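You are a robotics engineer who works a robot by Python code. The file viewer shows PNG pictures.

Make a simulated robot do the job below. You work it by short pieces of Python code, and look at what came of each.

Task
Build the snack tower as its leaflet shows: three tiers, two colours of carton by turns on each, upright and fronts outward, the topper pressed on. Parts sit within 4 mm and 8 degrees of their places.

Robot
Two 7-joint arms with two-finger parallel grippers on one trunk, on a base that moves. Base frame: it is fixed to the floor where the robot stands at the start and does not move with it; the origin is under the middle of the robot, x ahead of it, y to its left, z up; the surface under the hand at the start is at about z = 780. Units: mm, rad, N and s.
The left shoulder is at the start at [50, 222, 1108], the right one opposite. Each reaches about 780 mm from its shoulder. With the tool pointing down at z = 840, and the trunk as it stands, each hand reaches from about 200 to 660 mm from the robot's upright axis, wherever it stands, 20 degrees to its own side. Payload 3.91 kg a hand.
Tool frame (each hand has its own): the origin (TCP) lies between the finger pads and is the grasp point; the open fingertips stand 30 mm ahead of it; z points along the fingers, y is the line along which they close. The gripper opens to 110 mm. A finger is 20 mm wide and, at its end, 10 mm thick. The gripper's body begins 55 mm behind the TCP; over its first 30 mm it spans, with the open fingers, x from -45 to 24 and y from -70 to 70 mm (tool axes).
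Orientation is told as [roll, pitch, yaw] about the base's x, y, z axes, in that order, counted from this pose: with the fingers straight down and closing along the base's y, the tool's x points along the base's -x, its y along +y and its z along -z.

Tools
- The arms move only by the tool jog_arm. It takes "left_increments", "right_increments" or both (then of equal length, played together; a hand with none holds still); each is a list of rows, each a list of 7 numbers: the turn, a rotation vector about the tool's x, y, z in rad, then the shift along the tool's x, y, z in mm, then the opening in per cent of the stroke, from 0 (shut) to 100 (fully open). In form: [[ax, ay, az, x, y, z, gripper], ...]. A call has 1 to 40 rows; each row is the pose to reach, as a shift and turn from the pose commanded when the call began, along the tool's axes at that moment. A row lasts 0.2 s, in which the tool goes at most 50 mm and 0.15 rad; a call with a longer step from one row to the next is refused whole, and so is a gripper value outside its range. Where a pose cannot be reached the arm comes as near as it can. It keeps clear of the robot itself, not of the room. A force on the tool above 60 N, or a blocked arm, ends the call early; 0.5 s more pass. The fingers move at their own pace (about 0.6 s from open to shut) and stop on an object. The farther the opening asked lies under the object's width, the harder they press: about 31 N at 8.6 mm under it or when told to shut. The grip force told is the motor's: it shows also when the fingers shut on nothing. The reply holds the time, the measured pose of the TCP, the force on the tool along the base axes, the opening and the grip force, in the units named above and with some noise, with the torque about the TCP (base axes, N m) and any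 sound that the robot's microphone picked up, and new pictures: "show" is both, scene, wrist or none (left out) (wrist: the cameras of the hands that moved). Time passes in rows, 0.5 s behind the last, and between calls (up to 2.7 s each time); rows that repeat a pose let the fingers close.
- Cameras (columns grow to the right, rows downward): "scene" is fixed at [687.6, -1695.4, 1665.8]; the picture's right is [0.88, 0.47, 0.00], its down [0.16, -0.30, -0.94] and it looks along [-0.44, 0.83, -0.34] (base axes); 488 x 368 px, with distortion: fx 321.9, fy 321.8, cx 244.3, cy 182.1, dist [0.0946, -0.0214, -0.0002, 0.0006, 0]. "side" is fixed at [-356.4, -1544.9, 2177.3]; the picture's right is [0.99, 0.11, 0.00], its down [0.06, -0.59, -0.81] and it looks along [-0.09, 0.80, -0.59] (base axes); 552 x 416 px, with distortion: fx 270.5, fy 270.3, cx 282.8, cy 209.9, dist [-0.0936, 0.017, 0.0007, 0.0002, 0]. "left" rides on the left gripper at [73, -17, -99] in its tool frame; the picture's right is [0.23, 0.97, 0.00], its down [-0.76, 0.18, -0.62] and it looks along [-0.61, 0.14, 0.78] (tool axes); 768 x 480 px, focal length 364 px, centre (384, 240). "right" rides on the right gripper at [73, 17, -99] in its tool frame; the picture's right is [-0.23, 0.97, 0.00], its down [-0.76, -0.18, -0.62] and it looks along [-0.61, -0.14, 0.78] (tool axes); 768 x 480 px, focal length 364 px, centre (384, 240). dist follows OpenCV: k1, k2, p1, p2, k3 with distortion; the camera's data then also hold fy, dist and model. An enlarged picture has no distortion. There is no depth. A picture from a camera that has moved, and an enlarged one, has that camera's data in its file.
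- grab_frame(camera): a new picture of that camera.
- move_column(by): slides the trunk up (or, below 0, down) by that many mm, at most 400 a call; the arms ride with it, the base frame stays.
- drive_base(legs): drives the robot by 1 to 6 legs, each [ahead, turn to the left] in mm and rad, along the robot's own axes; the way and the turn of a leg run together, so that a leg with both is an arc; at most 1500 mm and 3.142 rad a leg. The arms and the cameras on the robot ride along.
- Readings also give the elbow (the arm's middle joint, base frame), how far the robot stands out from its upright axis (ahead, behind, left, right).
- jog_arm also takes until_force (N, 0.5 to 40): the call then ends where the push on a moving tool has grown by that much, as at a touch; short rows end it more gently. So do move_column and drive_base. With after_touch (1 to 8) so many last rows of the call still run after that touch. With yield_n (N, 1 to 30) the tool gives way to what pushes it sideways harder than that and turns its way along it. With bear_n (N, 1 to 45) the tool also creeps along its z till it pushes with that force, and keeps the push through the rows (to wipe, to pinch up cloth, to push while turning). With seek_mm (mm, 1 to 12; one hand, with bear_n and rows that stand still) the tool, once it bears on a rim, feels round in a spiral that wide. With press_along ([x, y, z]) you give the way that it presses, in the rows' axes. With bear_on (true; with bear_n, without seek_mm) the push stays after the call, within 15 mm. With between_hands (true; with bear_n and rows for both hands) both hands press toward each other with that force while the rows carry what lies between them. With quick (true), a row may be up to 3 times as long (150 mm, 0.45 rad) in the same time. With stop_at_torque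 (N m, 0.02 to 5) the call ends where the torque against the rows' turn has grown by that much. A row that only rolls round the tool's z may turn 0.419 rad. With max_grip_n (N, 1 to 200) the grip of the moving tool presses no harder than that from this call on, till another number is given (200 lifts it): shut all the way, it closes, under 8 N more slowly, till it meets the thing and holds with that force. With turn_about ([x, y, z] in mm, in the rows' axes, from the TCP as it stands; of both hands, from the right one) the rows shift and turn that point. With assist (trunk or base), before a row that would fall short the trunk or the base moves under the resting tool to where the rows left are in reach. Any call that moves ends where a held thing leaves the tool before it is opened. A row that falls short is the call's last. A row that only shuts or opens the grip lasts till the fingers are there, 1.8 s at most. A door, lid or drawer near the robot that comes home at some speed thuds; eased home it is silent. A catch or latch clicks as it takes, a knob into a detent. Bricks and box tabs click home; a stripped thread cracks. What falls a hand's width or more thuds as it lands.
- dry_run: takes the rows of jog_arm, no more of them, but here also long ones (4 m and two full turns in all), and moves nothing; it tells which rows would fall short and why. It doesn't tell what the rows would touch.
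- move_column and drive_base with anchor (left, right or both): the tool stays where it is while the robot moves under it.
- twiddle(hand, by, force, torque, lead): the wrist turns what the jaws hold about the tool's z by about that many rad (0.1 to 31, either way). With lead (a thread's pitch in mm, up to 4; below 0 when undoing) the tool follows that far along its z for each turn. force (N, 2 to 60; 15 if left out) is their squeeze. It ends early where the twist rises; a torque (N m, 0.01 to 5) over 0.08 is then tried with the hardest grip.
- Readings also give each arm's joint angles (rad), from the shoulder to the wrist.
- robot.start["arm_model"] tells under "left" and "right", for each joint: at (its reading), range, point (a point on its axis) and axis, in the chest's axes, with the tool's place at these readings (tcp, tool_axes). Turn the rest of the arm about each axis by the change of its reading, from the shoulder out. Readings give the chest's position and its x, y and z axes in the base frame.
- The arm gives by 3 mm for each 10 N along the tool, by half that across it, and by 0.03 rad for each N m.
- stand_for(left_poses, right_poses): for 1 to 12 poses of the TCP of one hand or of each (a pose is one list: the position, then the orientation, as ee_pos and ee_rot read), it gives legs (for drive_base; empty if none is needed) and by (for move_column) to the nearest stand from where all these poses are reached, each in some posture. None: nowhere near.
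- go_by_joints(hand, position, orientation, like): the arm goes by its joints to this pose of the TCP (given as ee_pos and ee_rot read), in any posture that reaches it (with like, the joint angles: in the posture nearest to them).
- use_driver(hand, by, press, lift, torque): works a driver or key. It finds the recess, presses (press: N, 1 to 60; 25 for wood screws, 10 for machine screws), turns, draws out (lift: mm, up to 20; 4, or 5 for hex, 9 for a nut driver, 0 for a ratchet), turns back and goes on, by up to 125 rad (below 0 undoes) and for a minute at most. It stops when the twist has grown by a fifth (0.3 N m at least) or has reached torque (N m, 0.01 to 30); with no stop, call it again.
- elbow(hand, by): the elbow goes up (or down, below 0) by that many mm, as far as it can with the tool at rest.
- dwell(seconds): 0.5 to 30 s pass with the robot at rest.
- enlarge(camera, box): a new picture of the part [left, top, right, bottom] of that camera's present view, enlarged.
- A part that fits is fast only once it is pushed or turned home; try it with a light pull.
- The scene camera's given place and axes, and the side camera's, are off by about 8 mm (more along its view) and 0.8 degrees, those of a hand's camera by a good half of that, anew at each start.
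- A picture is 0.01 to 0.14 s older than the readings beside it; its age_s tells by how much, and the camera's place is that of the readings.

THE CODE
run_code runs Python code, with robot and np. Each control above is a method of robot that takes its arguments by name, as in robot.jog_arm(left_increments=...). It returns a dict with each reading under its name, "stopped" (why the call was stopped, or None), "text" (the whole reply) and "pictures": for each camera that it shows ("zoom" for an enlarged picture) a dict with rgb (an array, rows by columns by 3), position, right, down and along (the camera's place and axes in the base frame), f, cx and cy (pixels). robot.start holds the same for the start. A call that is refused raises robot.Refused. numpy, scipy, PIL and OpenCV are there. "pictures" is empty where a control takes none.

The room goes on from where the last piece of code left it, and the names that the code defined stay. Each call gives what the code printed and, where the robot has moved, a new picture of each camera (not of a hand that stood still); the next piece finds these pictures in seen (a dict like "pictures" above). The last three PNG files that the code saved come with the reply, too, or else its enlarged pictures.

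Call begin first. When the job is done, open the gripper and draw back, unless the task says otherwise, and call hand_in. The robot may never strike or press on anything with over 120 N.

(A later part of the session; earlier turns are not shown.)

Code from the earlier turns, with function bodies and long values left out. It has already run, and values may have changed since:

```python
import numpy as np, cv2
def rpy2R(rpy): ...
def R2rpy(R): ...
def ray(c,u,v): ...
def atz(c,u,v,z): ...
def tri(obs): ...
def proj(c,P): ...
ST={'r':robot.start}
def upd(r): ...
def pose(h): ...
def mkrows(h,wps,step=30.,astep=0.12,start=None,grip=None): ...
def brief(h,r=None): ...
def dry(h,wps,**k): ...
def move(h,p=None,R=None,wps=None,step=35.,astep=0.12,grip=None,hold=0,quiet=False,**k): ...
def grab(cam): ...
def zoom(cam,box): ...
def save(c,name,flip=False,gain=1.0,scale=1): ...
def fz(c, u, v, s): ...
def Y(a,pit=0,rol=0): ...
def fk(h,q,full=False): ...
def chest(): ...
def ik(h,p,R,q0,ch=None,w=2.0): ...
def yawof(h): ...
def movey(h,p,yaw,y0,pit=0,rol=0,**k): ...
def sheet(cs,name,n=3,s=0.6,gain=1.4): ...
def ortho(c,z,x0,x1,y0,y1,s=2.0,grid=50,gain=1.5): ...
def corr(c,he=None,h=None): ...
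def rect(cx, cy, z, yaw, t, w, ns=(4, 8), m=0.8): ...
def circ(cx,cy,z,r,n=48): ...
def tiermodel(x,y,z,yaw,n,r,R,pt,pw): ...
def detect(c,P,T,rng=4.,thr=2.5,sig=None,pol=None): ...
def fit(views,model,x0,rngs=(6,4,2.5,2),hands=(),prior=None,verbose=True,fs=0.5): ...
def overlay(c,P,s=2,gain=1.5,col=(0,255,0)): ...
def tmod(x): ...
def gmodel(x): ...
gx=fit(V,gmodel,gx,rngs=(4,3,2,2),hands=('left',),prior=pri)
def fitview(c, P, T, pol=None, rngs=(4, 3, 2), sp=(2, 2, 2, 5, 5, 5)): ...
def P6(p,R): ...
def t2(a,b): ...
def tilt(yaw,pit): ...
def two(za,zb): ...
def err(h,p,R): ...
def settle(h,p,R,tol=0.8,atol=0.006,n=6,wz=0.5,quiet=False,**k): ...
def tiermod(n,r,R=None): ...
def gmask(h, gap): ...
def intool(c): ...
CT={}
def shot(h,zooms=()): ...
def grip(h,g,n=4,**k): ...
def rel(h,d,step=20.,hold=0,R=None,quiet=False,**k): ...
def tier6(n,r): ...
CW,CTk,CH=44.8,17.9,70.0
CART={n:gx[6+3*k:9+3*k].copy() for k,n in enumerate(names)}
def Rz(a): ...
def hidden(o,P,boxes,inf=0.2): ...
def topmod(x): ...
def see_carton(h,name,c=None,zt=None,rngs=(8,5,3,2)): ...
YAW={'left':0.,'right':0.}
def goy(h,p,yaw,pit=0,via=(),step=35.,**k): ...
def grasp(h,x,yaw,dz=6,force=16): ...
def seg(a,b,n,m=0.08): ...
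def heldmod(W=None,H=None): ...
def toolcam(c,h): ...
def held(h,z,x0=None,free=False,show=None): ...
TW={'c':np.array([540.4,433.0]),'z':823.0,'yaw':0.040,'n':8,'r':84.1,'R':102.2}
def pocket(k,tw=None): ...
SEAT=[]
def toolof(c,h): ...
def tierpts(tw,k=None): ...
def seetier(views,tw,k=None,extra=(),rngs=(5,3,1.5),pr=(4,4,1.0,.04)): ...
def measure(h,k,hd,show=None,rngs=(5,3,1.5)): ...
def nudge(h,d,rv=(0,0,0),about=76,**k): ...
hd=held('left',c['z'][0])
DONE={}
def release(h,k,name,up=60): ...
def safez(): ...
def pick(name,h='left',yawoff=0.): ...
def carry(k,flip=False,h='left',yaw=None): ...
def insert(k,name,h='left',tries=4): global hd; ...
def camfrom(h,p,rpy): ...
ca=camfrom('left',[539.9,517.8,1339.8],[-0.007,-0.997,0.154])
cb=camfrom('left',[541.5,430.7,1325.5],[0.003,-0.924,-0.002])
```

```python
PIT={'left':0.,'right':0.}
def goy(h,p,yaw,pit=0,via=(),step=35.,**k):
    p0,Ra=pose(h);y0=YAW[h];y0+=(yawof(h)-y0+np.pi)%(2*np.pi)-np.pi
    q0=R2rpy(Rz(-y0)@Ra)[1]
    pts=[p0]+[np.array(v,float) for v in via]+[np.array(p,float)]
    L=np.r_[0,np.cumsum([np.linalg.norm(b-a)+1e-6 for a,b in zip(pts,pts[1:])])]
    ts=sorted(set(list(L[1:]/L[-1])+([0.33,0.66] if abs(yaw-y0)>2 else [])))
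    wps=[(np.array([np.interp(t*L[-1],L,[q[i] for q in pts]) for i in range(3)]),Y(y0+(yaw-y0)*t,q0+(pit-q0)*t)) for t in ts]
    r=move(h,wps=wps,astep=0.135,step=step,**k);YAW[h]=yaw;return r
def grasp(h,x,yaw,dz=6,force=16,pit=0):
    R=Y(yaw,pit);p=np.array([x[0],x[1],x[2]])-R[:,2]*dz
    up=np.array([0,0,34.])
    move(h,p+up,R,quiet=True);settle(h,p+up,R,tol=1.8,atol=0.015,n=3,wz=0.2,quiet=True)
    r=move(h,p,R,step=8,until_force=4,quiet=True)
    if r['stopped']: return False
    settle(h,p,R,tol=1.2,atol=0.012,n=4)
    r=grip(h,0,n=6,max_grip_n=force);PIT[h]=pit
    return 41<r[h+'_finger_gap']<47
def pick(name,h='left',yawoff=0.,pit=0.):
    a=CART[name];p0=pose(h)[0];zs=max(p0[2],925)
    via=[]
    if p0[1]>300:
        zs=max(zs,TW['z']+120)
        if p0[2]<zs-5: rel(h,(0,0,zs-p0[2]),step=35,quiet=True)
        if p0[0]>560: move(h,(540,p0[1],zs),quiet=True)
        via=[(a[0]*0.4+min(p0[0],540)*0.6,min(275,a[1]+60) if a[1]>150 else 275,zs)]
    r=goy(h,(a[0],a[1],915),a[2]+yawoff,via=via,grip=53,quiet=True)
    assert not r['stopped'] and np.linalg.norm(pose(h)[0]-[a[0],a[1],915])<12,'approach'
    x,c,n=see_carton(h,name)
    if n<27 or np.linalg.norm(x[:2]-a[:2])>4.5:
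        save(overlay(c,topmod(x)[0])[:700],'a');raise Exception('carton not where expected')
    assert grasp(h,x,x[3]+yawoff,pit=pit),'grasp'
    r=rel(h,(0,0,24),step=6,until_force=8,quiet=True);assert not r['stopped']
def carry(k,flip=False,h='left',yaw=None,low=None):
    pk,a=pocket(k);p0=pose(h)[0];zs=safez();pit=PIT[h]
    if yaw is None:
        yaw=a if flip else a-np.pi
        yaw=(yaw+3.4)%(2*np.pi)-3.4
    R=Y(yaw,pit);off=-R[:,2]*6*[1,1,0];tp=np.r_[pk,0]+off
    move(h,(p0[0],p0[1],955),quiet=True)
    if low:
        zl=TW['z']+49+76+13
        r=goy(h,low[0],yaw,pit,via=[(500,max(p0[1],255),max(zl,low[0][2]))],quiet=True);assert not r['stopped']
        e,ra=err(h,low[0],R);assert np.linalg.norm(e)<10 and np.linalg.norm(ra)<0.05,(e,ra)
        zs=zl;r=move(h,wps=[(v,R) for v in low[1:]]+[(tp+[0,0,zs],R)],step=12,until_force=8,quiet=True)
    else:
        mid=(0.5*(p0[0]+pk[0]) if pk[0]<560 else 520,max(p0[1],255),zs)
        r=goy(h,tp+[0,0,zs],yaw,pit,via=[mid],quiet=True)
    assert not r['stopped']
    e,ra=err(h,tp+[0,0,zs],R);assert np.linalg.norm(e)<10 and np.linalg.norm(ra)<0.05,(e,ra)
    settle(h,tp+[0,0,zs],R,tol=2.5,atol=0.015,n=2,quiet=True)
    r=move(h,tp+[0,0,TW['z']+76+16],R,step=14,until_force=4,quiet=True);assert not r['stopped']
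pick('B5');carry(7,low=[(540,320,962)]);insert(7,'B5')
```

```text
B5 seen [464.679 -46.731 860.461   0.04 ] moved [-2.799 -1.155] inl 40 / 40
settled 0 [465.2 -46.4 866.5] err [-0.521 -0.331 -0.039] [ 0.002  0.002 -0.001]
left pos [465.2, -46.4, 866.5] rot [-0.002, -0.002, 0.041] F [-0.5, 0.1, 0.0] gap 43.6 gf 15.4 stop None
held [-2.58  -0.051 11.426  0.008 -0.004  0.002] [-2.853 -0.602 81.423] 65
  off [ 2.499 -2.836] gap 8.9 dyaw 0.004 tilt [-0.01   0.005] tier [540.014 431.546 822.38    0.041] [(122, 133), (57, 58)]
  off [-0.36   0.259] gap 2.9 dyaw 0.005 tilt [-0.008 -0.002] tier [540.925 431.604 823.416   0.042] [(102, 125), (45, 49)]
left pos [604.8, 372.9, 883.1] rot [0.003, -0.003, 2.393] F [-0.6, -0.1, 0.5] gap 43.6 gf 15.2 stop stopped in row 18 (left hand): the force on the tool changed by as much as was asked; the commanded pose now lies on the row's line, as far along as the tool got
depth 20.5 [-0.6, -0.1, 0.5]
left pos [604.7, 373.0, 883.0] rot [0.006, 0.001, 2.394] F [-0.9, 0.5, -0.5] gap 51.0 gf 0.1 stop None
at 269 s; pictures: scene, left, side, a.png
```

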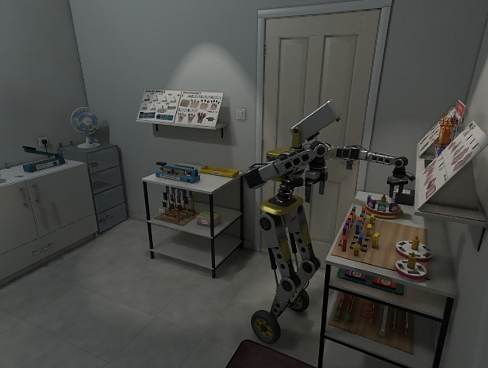

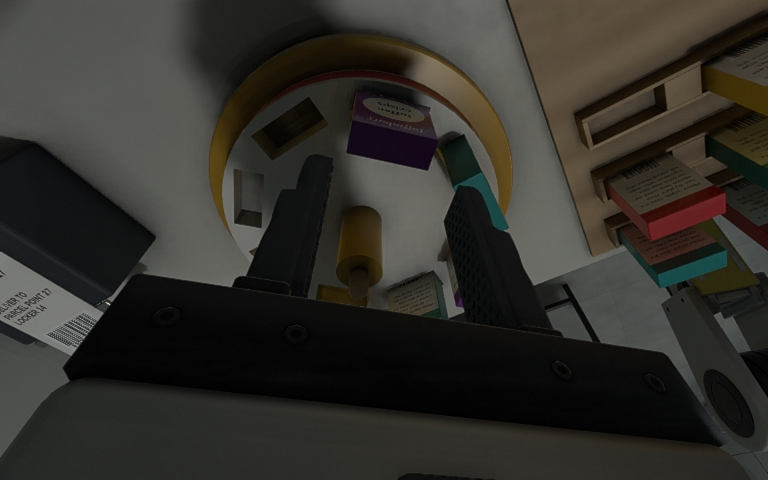

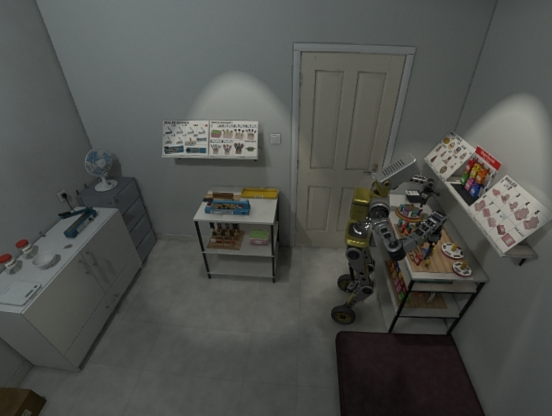

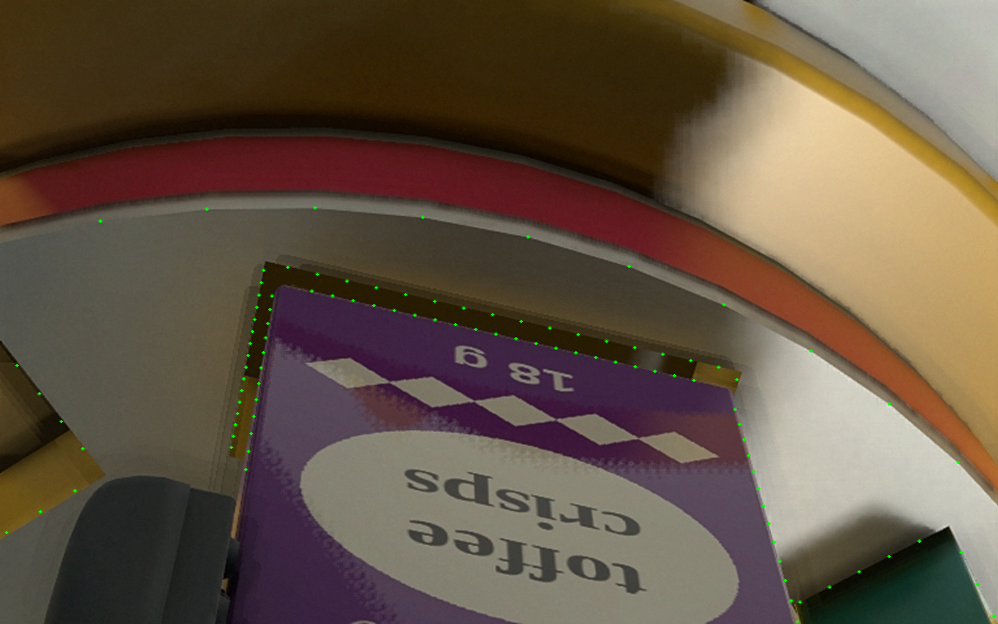

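```python
def see_carton(h,name,c=None,zt=None,rngs=(6,4,2.5,1.5)):
    c=c or shot(h,[(290,90,490,230)]);a=CART[name];zt=zt or 856.5
    m=lambda x:topmod([x[0],x[1],zt,x[2]])
    best=None
    for dx in (0,-2,2):
        x=fit([c['z'][0]],m,[a[0]+dx,a[1],a[2]],rngs=rngs,prior=np.array([8,8,.15]),verbose=False)
        P,T=m(x);z=c['z'][0];idx,q,n=detect(z,P,T,4);res=((proj(corr(z),P[idx])-q)*n).sum(1);sc=(np.abs(res)<2.2).sum()
        if best is None or sc>best[0]: best=(sc,x)
    sc,x=best;x=np.array([x[0],x[1],zt,x[2]])
    print(name,'seen',x,'moved',x[:2]-a[:2],'inl',sc,'/',len(P))
    return x,c,sc
_held=held
def held(h,z,x0=None,**k):
    if x0 is None: x0=np.array([0,0,6,0,-PIT[h],0.])
    return _held(h,z,x0=x0,**k)
pick('B2',pit=0.2)
move('left',(470,200,962),quiet=True)
R=Y(-np.pi+0.04,0.2)
y0=yawof('left')
dry('left',[((500,255,962),Y(-1,0.1)),((510,290,962),Y(-2,0.15)),((520,320,962),R),((600,350,962),R),((624,436,962),R),((624,436,878),R)])
c=shot('left',[(290,100,500,270)]);print(held('left',c['z'][0],show='a'))
```

```text
B2 seen [458.964 163.516 856.5     0.042] moved [ 0.297 -0.739] inl 40 / 40
settled 0 [459.1 163.4 862.5] err [ 1.055  0.166 -0.12 ] [-0.003 -0.001 -0.008]
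left pos [459.1, 163.4, 862.5] rot [0.003, 0.201, 0.051] F [-0.2, -0.1, 0.5] gap 44.0 gf 13.9 stop None
left hand would fall short: row 23, 24, 25, 26 (row 23: joint 6, 7 at its end (1 is at the shoulder); short by 1.0 mm and 0.541 rad; another posture of the arm reaches the last pose; with assist the robot looks for a place from which the rows are in reach)
(array([-1.511, -0.584,  6.601, -0.   , -0.205, -0.003]), array([-15.75 ,  -0.528,  75.137]), array([[ 0.979,  0.003, -0.203],
       [-0.003,  1.   ,  0.001],
       [ 0.203, -0.   ,  0.979]]), 72)
at 282 s; pictures: scene, left, side, a.png
```

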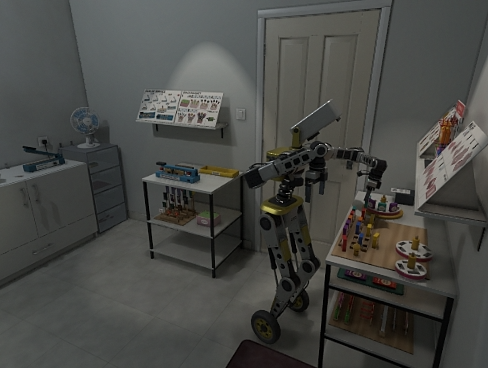

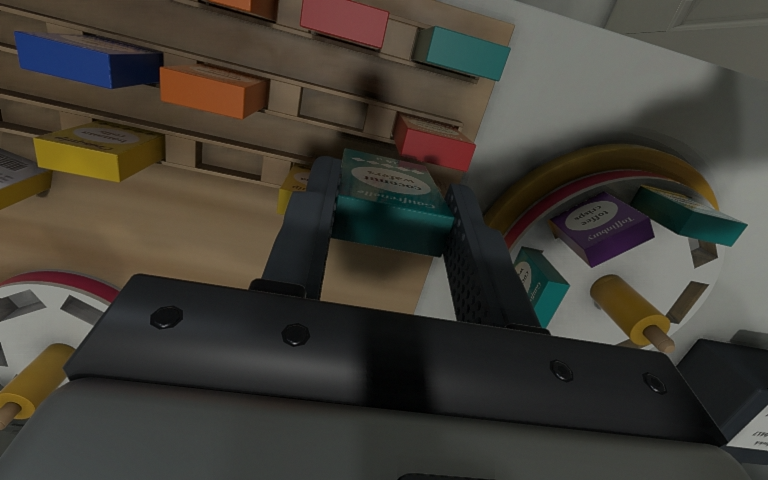

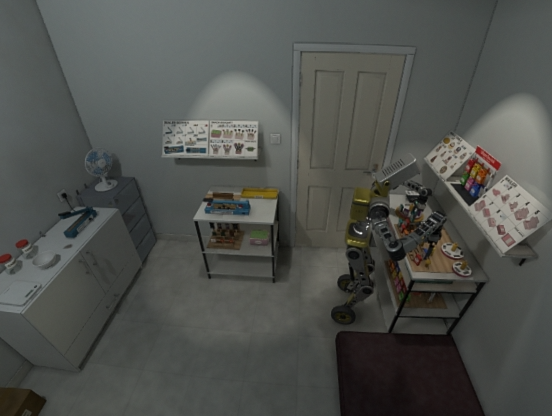

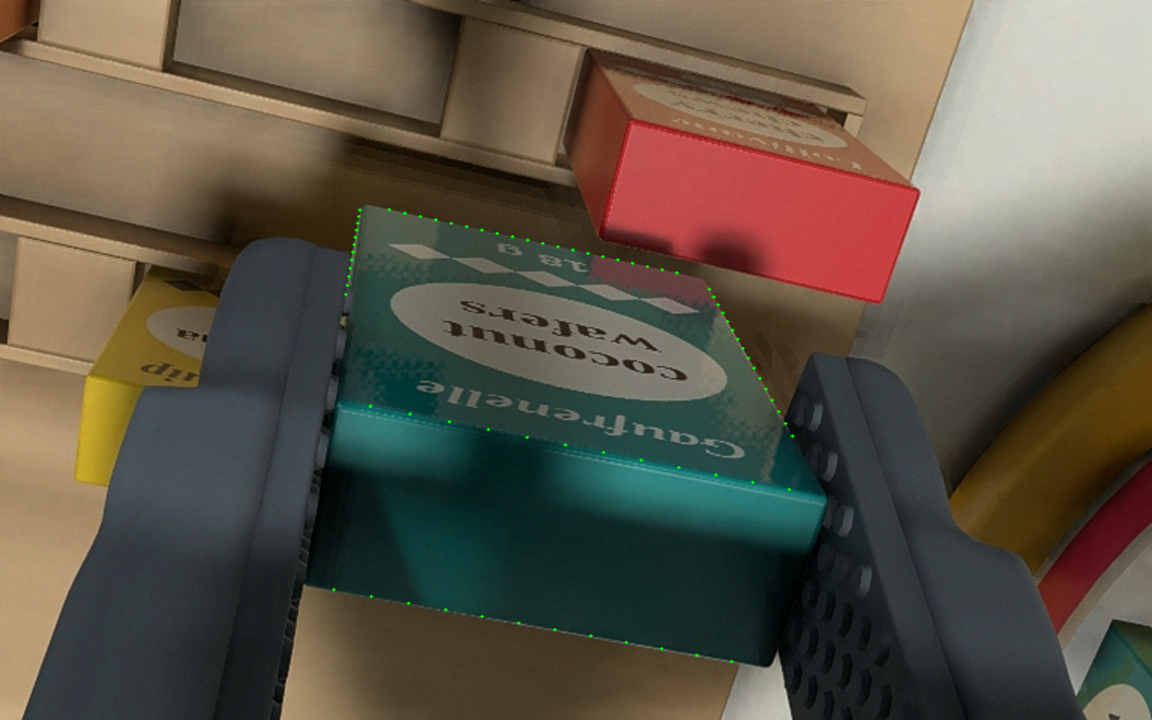

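```python
q=np.array(ST['r']['left_joint angles']);print(q,ST['r']['left_elbow'],chest()[0])
for sgn in (-1,1):
    qq=q.copy();yy=sgn*np.pi+0.04
    for p,Rr in [((500,255,962),Y(sgn*1,0.1)),((510,290,962),Y(sgn*2,0.15)),((520,320,962),Y(yy,.2)),((600,350,962),Y(yy,.2)),((624,436,962),Y(yy,.2)),((624,436,878),Y(yy,.2))]:
        qq,e=ik('left',p,Rr,qq);print(sgn,p,qq,round(e,1),fk('left',qq,True)[2][3])
dry('left',[((500,255,962),Y(-1,0.1)),((540,300,962),Y(-2,0.15)),((600,350,962),Y(-2.6,0.2)),((624,436,962),R),((624,436,878),R)])
dry('left',[((500,255,962),Y(1,0.1)),((540,300,962),Y(2,0.15)),((600,350,962),Y(2.6,0.2)),((624,436,962),R),((624,436,878),R)])
```

```text
[ 1.107  1.122 -1.148  2.005  1.569 -1.747  1.101] [344.1, 438.0, 1131.4] [  70.5   -0.8 1188.3]
-1 (500, 255, 962) [ 1.128  1.24  -1.184  1.997  1.422 -1.697 -0.076] 0.0 [156.54  497.707 -42.075]
-1 (510, 290, 962) [ 1.139  1.341 -1.221  2.033  1.318 -1.613 -1.129] 0.0 [130.991 507.824 -29.742]
-1 (520, 320, 962) [ 1.114  1.52  -1.241  2.041  1.352 -1.325 -2.36 ] 0.0 [ 83.522 518.54   -9.179]
-1 (600, 350, 962) [ 1.17   1.332 -1.223  1.657  1.37  -1.366 -2.583] 0.0 [134.261 507.03  -28.237]
-1 (624, 436, 962) [ 1.175  1.336 -1.205  1.351  1.44  -1.337 -2.899] 0.0 [133.507 507.364 -27.082]
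-1 (624, 436, 878) [ 1.026  1.273 -1.267  1.264  1.442 -1.12  -2.912] 0.0 [143.528 501.154 -49.621]
1 (500, 255, 962) [ 1.061  1.319 -1.118  1.979  1.538 -1.554  1.826] 0.0 [134.188 506.046 -36.996]
1 (510, 290, 962) [ 1.025  1.463 -1.121  1.982  1.547 -1.372  2.696] 0.0 [ 97.215 516.234 -18.434]
1 (520, 320, 962) [-0.527  2.546 -0.393  1.991  2.816 -0.275  2.982] 32.9 [187.756 395.629 199.924]
1 (600, 350, 962) [-0.715  2.546 -0.253  1.634  2.842 -0.477  2.982] 17.1 [224.403 393.433 171.134]
1 (624, 436, 962) [-0.797  2.419 -0.243  1.35   2.83  -0.639  2.877] 0.0 [221.029 422.788 139.776]
1 (624, 436, 878) [-1.07   2.362 -0.104  1.263  2.842 -0.511  2.853] 0.0 [244.096 432.885  83.436]
every row is in reach
every row is in reach
at 282 s; pictures: scene, side
```

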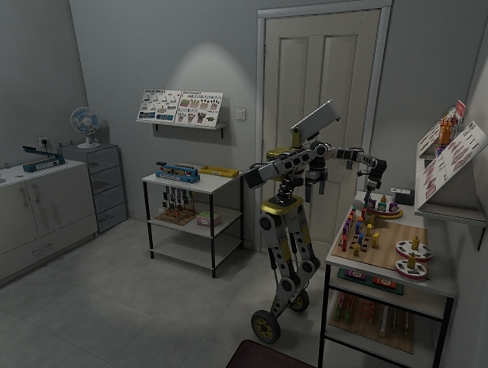

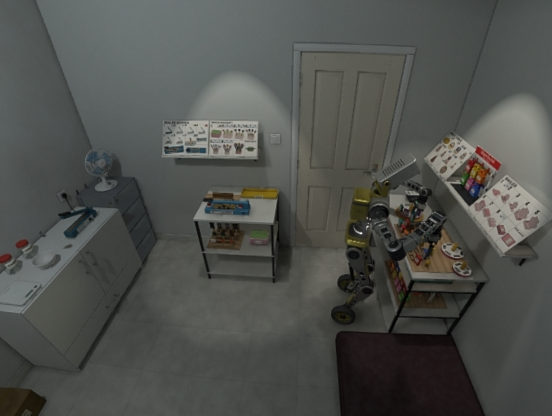

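```python
goy('left',(520,290,962),-1.6,0.2)
goy('left',(560,320,962),-2.7,0.2)
pk,a=pocket(0);R=Y(a-np.pi,0.2);YAW['left']=a-np.pi
print(pk,a)
r=move('left',wps=[((605,360,962),Y(-2.9,0.2)),((*pk,962),R)],step=12,until_force=8);print(r['left_joint angles'])
r=move('left',(*pk,915),R,step=14,until_force=4);print(r['left_joint angles'])
za=zoom('scene',[345,140,445,225]);zb=zoom('side',[380,150,470,230]);two(za,zb)
```

```text
left pos [521.2, 289.8, 962.1] rot [-0.002, 0.202, -1.601] F [-0.1, -0.4, 0.4] gap 44.0 gf 14.7 stop None
left pos [559.2, 319.8, 962.3] rot [0.004, 0.201, -2.703] F [0.1, 0.0, -0.7] gap 44.0 gf 14.7 stop None
[624.427 436.512] 0.0417681969045591
left pos [624.8, 434.8, 959.9] rot [-0.002, 0.202, -3.099] F [0.5, 0.1, -0.4] gap 44.0 gf 14.3 stop None
[1.164, 1.332, -1.197, 1.349, 1.433, -1.332, -2.894]
left pos [623.7, 438.6, 917.8] rot [0.001, 0.194, -3.096] F [0.0, 0.1, -0.7] gap 44.0 gf 14.4 stop None
[1.082, 1.3, -1.22, 1.295, 1.44, -1.227, -2.909]
at 296 s; pictures: scene, left, side, a.png
```

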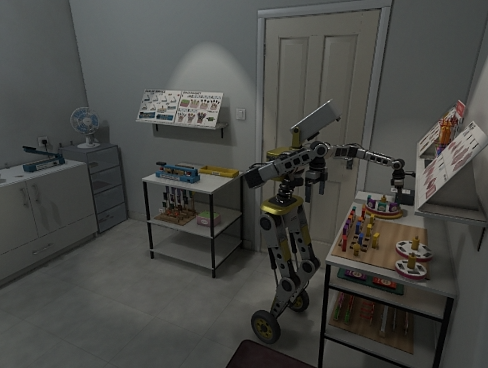

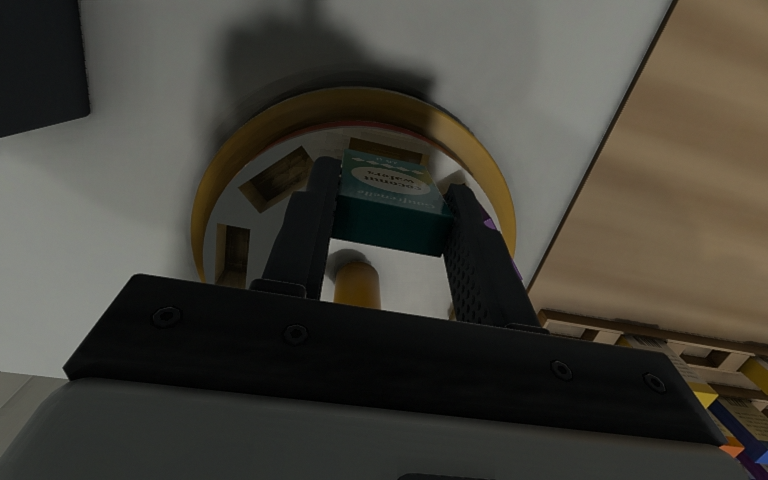

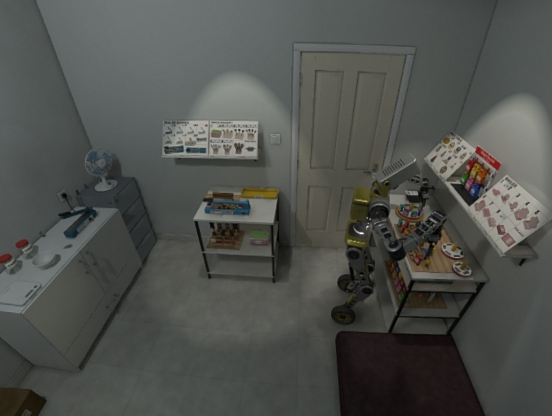

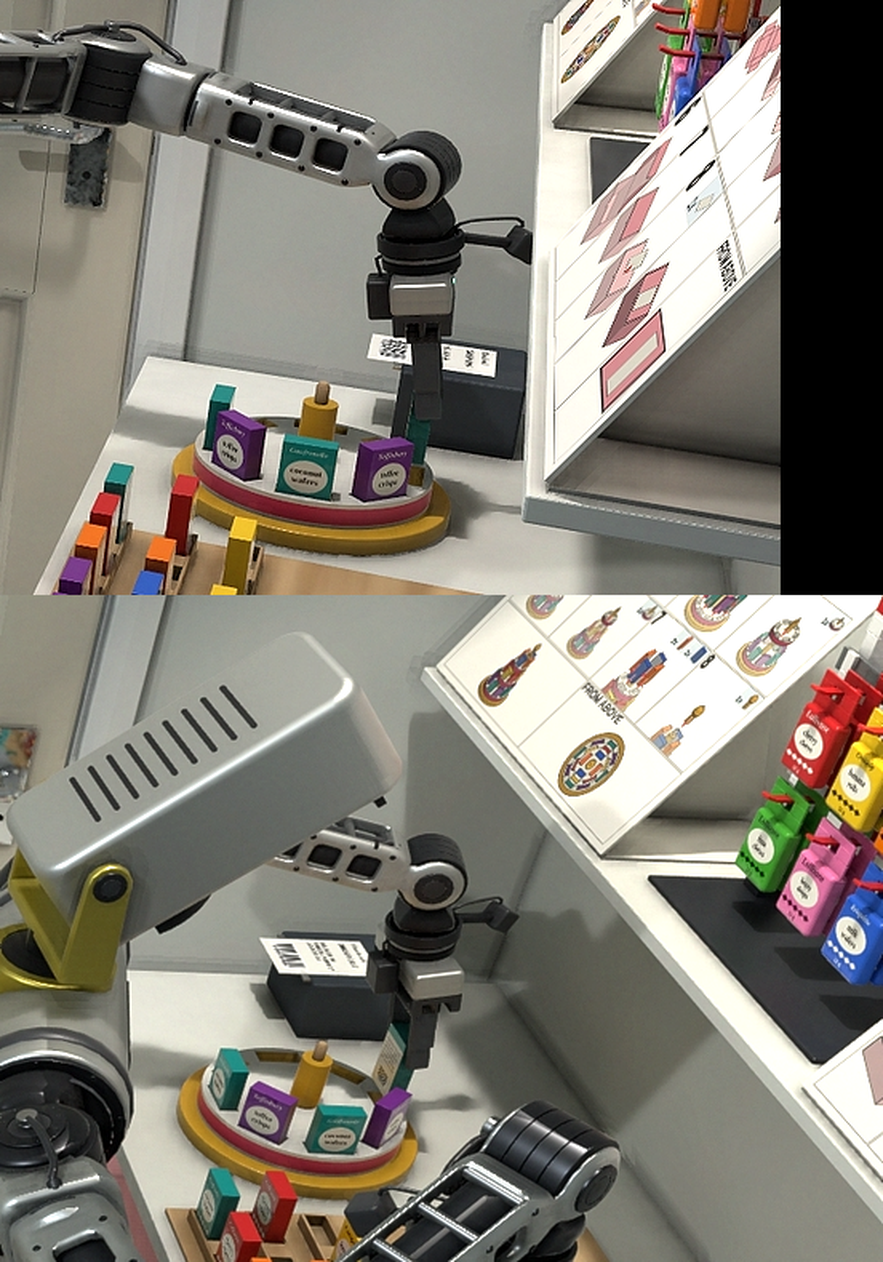

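```python
insert(0,'B2')
```

```text
held [-1.427 -1.18   6.35  -0.013 -0.177  0.001] [-13.762  -0.27   75.248] 49
  off [-0.392 -3.406] gap 17.5 dyaw -0.003 tilt [0.015 0.019] tier [539.841 431.66  823.485   0.041] [(72, 78), (33, 35)]
  off [0.36  0.539] gap 2.7 dyaw 0.002 tilt [0.005 0.005] tier [539.859 433.054 823.098   0.039] [(67, 80), (34, 34)]
left pos [624.5, 434.9, 878.5] rot [-0.006, 0.191, -3.105] F [0.0, -0.1, 1.5] gap 44.0 gf 14.2 stop stopped in row 18 (left hand): the force on the tool changed by as much as was asked; the commanded pose now lies on the row's line, as far along as the tool got
depth 21.6 [0.0, -0.1, 1.5]
left pos [624.3, 434.5, 878.1] rot [-0.009, 0.18, -3.105] F [-0.3, -0.1, 0.1] gap 50.6 gf 0.1 stop None
at 306 s; pictures: scene, left, side, a.png
```

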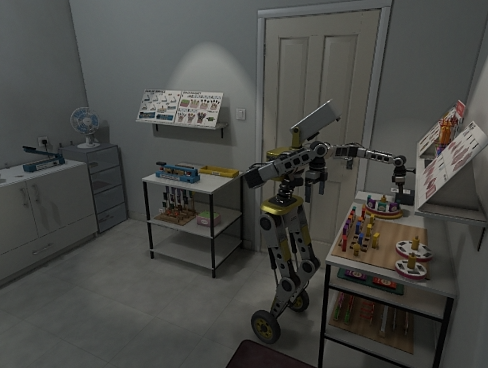

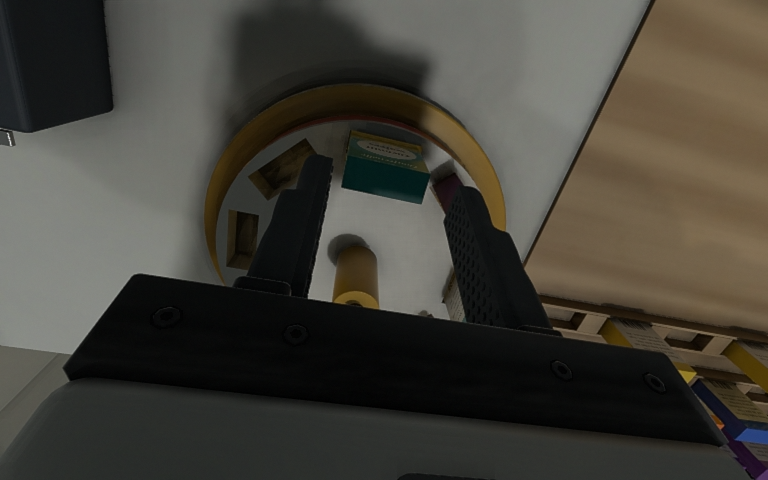

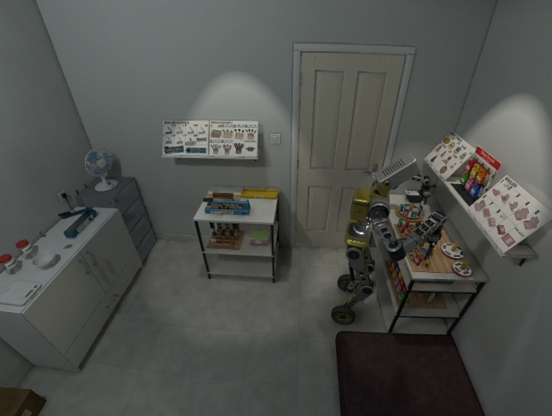

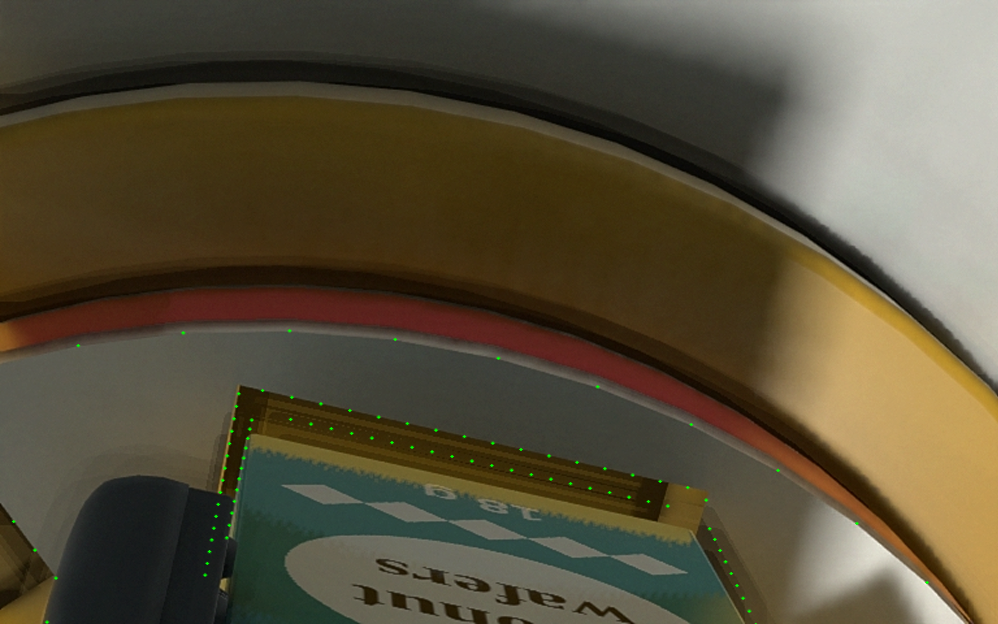

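```python
_goy=goy
def goy(h,p,yaw,pit=0,via=(),**k):
    y0=YAW[h];y0+=(yawof(h)-y0+np.pi)%(2*np.pi)-np.pi
    if abs(yaw-y0)>2.6:
        p0,Ra=pose(h);q0=R2rpy(Rz(-y0)@Ra)[1]
        mid=via[0] if len(via) else (p0+np.array(p))/2
        r=_goy(h,mid,(y0+yaw)/2,(q0+pit)/2,**k)
        if r['stopped']: return r
        via=via[1:]
    return _goy(h,p,yaw,pit,via=via,**k)
HD={}
def held(h,z,x0=None,show=None):
    b=np.array([0,0,6,0,-PIT[h],0.]);inits=[b,b+[-2,0,1,0,0,0],b+[-1,0,0,0,-0.02,0],b+[1,0,0,0,0.01,0]]
    if x0 is not None: inits.insert(0,x0)
    if h in HD: inits.insert(0,HD[h])
    out=[_held(h,z,x0=i) for i in inits];o=max(out,key=lambda o:o[3]);HD[h]=o[0]
    if show:_held(h,z,x0=o[0],show=show)
    return o
_pick=pick
def pick(name,h='left',**k):
    _pick(name,h,**k);HD.pop(h,None)
    c=shot(h,[(290,100,500,270)]);o=held(h,c['z'][0]);print('in hand',o[0],o[1],o[3]);ST['pickpic']=c['z'][0]
pick('A4');carry(1,low=[(500,470,990),(540,510,990),(560,510,962)]);insert(1,'A4')
```

```text
A4 seen [409.467  21.878 856.5     0.044] moved [ 0.074 -0.53 ] inl 40 / 40
settled 3 [410.1  21.1 862.5] err [-0.633  0.778  0.   ] [-0.004 -0.    -0.001]
left pos [408.7, 22.3, 864.2] rot [-0.003, 0.002, 0.045] F [-0.7, 0.3, 0.2] gap 43.7 gf 14.9 stop None
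in hand [-0.319 -0.576  7.217 -0.008 -0.007  0.   ] [-0.814 -0.042 77.213] 72
held [-0.395 -0.304  7.262 -0.001 -0.008 -0.   ] [-0.951 -0.205 77.26 ] 69
  off [0.531 0.249] gap 15.8 dyaw 0.004 tilt [ 0.005 -0.003] tier [539.701 432.967 824.033   0.041] [(111, 119), (53, 53)]
  off [ 1.944 -0.159] gap 3.3 dyaw 0.003 tilt [ 0.006 -0.004] tier [539.818 432.141 823.158   0.04 ] [(75, 85), (31, 32)]
  off [0.394 0.221] gap 3.7 dyaw 0.004 tilt [ 0.004 -0.002] tier [540.778 432.371 822.965   0.042] [(95, 112), (37, 42)]
left pos [597.1, 495.3, 878.9] rot [0.001, 0.0, -2.318] F [0.1, -0.4, 0.7] gap 43.7 gf 15.2 stop stopped in row 19 (left hand): the force on the tool changed by as much as was asked; the commanded pose now lies on the row's line, as far along as the tool got
depth 20.5 [0.1, -0.4, 0.7]
left pos [598.7, 495.4, 878.4] rot [-0.01, 0.005, -2.308] F [0.4, -0.1, -0.1] gap 50.9 gf 0.0 stop None
at 346 s; pictures: scene, left, side, a.png
```

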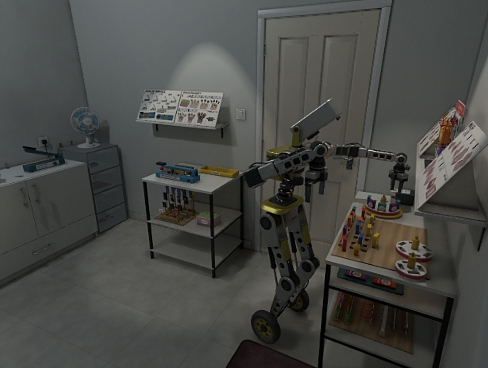

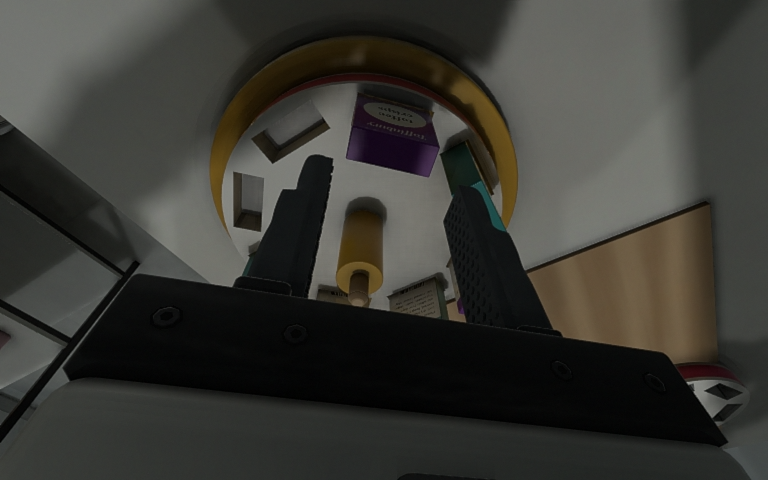

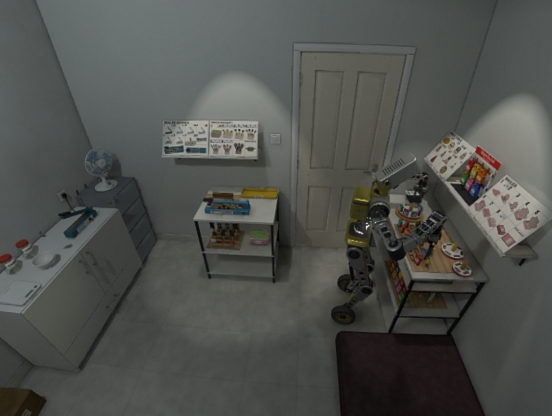

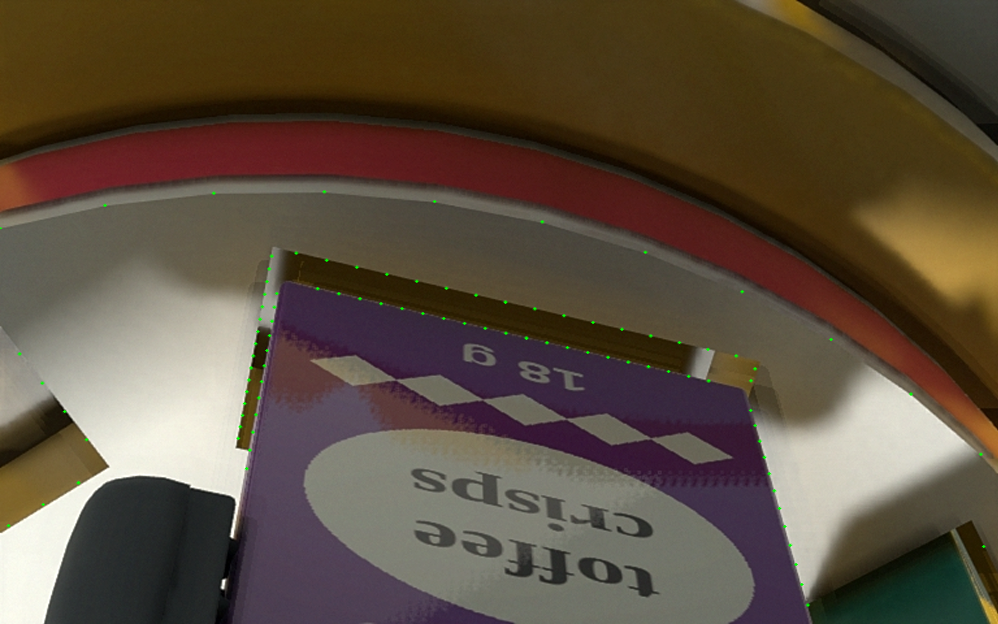

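```python
pick('A1');carry(2);insert(2,'A1')
```

```text
A1 seen [401.125 231.172 856.5     0.045] moved [ 0.291 -0.636] inl 40 / 40
settled 0 [400.9 232.1 863.5] err [ 0.225 -0.928 -1.   ] [-0.004  0.002 -0.002]
left pos [400.9, 232.1, 863.5] rot [0.004, -0.002, 0.047] F [-0.1, 0.1, 0.7] gap 43.8 gf 14.7 stop None
in hand [-1.353 -0.804  7.032 -0.003 -0.006  0.001] [-1.782 -0.58  77.03 ] 71
held [-1.903 -0.333  7.69   0.001 -0.003  0.003] [-2.131 -0.402 77.689] 66
  off [ 2.573 -0.411] gap 13.2 dyaw 0.002 tilt [-0.001  0.001] tier [539.04  432.843 823.004   0.04 ] [(79, 87), (43, 43)]
  off [-1.28   0.174] gap 3.8 dyaw 0.003 tilt [ 0.001 -0.   ] tier [540.228 432.015 822.893   0.044] [(77, 82), (45, 46)]
  off [0.638 0.998] gap 3.7 dyaw 0.002 tilt [-0. -0.] tier [539.722 432.807 823.312   0.042] [(66, 74), (37, 37)]
  off [ 0.086 -0.13 ] gap 3.3 dyaw 0.003 tilt [-0.001 -0.   ] tier [539.936 432.502 823.791   0.044] [(69, 83), (45, 49)]
left pos [536.9, 517.9, 878.8] rot [0.001, 0.003, -1.528] F [0.0, -0.8, -0.1] gap 43.8 gf 14.8 stop stopped in row 19 (left hand): the force on the tool changed by as much as was asked; the commanded pose now lies on the row's line, as far along as the tool got
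depth 21.1 [0.0, -0.8, -0.1]
left pos [537.3, 517.1, 878.7] rot [-0.006, 0.0, -1.528] F [0.1, 0.5, 0.0] gap 50.8 gf 0.2 stop None
at 379 s; pictures: scene, left, side, a.png
```

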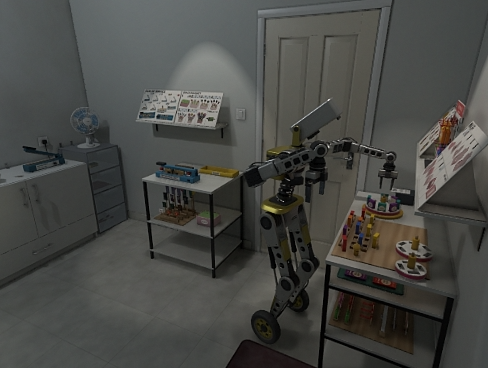

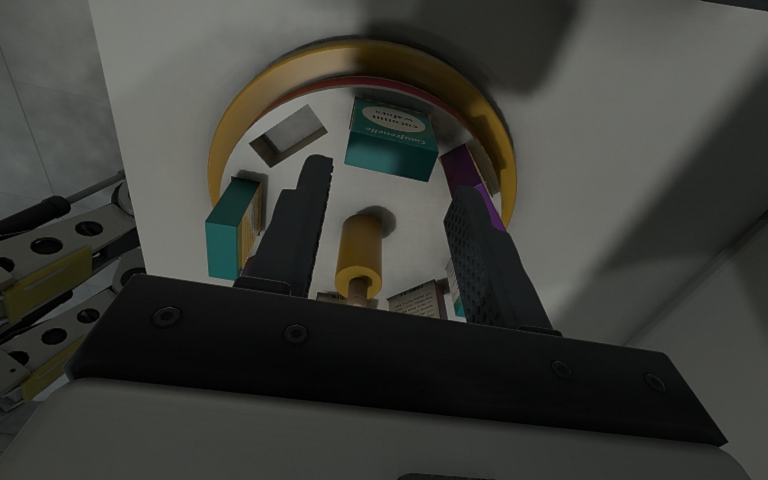

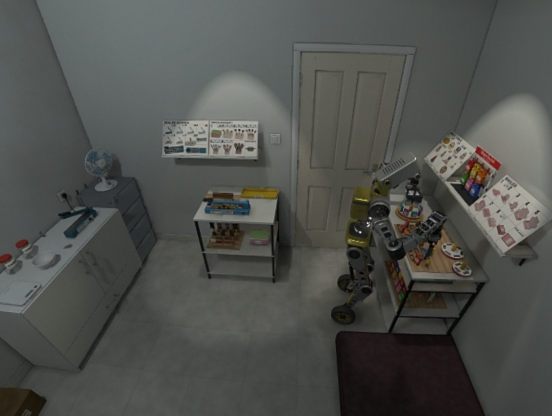

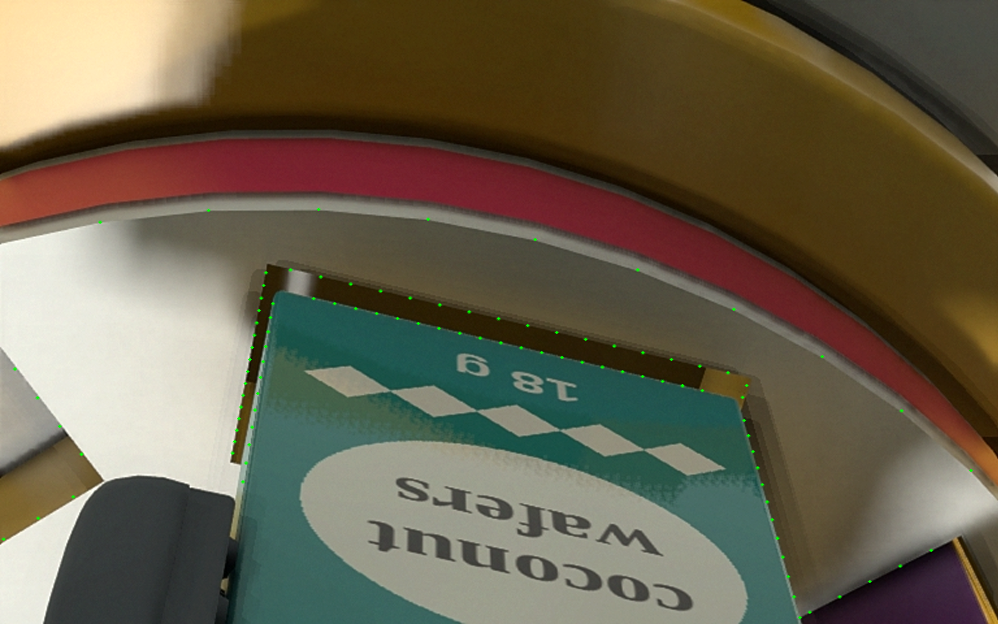

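```python
pick('A5');carry(3);insert(3,'A5')
goy('left',(515,433,1010),0,grip=100)
c=shot('left',[(200,0,560,280)])
def ringmod(tw):
    L=[rect(*pocket(k,tw)[0],tw['z']+49,pocket(k,tw)[1],CTk,CW) for k in range(tw['n'])]
    return np.vstack([l[0] for l in L])
save(overlay(c['z'][0],ringmod(TW),s=1.6,gain=1.8),'b')
```

```text
A5 seen [412.301 -48.467 856.5     0.041] moved [ 0.991 -0.529] inl 40 / 40
settled 1 [411.7 -47.9 862.1] err [ 0.601 -0.567  0.4  ] [0.001 0.004 0.003]
left pos [411.8, -47.8, 862.0] rot [0.0, -0.004, 0.04] F [-0.1, -0.5, -0.1] gap 43.7 gf 14.5 stop None
in hand [-0.194 -0.689  6.486 -0.004 -0.004 -0.004] [-0.448 -0.431 76.485] 70
held [-0.201 -0.624  6.508 -0.002 -0.003 -0.004] [-0.41  -0.467 76.508] 71
  off [ 1.104 -1.408] gap 15.2 dyaw -0.004 tilt [0.001 0.006] tier [540.652 433.049 823.159   0.043] [(56, 75), (49, 52)]
  off [0.113 1.6  ] gap 3.0 dyaw -0.005 tilt [0.002 0.003] tier [540.605 432.583 822.484   0.042] [(40, 45), (28, 30)]
  off [-0.125 -0.449] gap 3.2 dyaw -0.004 tilt [-0.006 -0.002] tier [539.474 432.177 822.999   0.043] [(65, 69), (44, 45)]
left pos [480.2, 492.2, 878.3] rot [0.001, 0.007, -0.744] F [-0.1, 0.3, 0.9] gap 43.7 gf 15.2 stop stopped in row 19 (left hand): the force on the tool changed by as much as was asked; the commanded pose now lies on the row's line, as far along as the tool got
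depth 20.6 [-0.1, 0.3, 0.9]
left pos [480.1, 492.3, 878.3] rot [0.001, 0.007, -0.744] F [0.0, 0.0, 1.0] gap 51.2 gf 0.1 stop None
left pos [513.0, 434.8, 1008.4] rot [0.0, 0.0, 0.004] F [-0.3, 0.2, -0.3] gap 110.0 gf 0.1 stop None
at 414 s; pictures: scene, left, side, a.png, b.png
```

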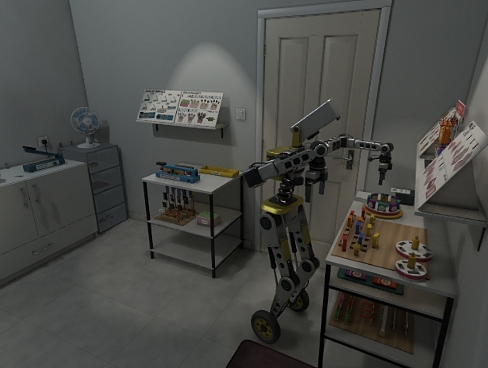

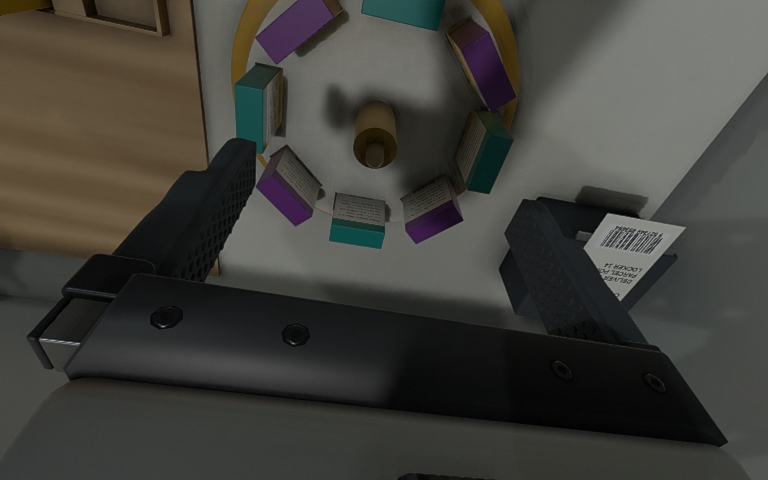

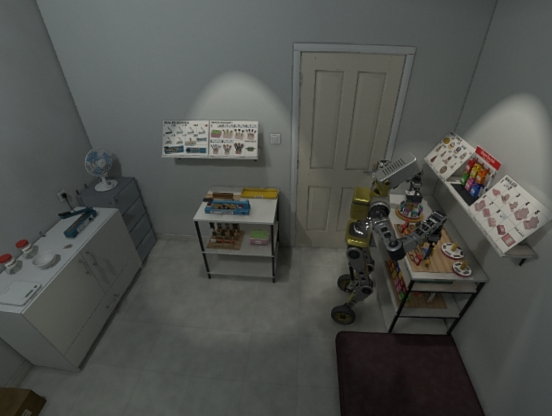

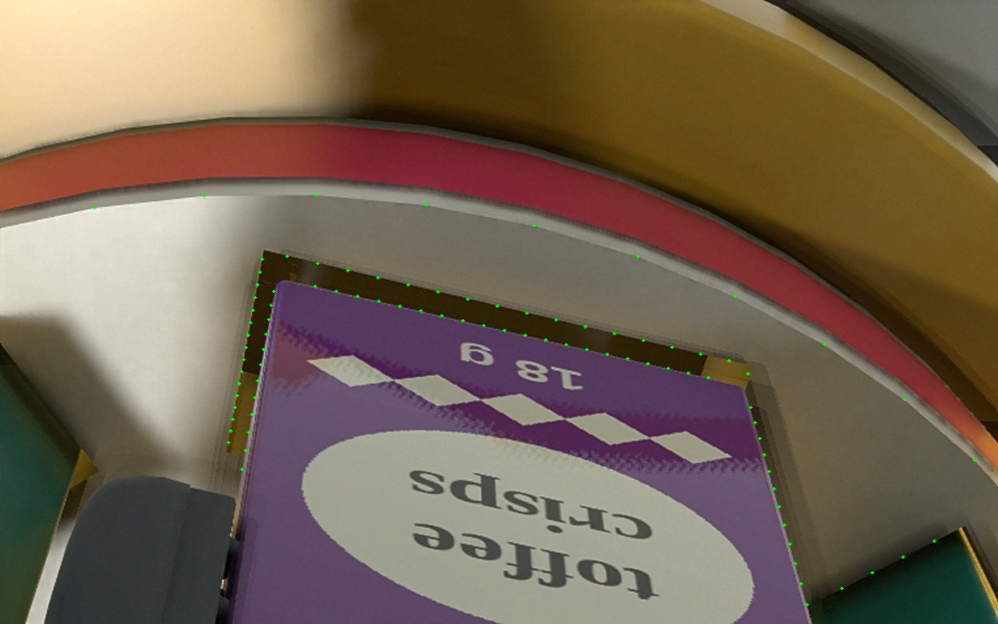

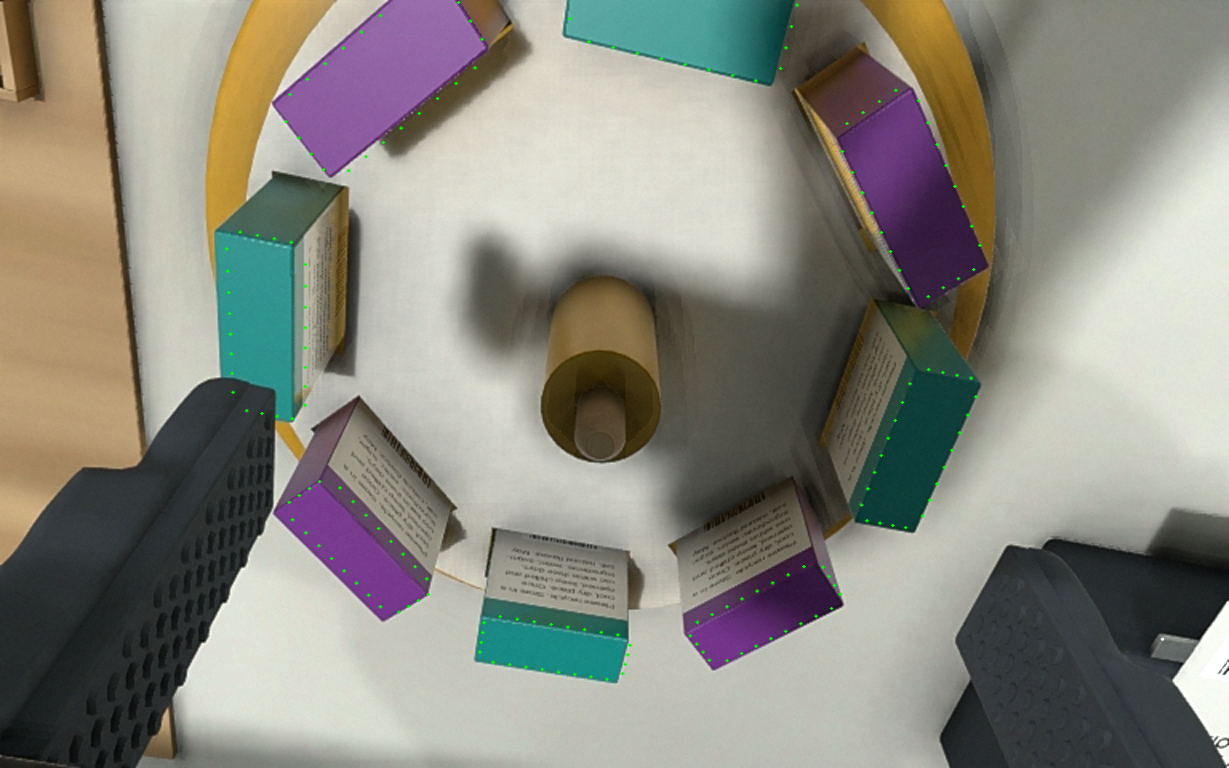

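```python
TW1=dict(TW)
pegtop=atz(corr(c['z'][0]),599/1.6,444/1.6,898);print('peg',pegtop)
T2=gx[65:67].copy();print(gx[65:70])
Y2=-0.4;RT=Y(Y2,-0.5)
u=np.array([np.cos(Y2),np.sin(Y2)])
pre=np.r_[T2-u*45,925]
dry('left',[((560,200,1000),Y(-0.2,-0.3)),(pre,RT),((*T2,850),RT),((*T2,880),RT),((650,130,880),RT),((640,150,985),RT),((540,433,985),Y(0.1,-0.5)),((540,433,940),Y(0.1,-0.5))])
goy('left',pre,Y2,-0.5,via=[(560,200,1000)],grip=60)
c=shot('left')
x=fit([c],tier6(6,61.1),[*T2,812,gx[67],0,0],rngs=(10,6,3,2),prior=np.array([10,10,2,.2,.01,.01]));print(x)
save(overlay(c,tier6(6,61.1)(x)[0])[:700],'a')
```

```text
peg [541.497 431.731 898.   ]
[739.125 -29.297   1.632  61.116  80.196]
every row is in reach
left pos [701.2, -13.5, 924.6] rot [-0.004, -0.494, -0.403] F [0.0, 0.2, -0.3] gap 66.0 gf 0.2 stop None
n,med res [(102, 0.1)]
[737.496 -31.286 811.561   1.629  -0.003  -0.002]
at 418 s; pictures: scene, left, side, a.png
```

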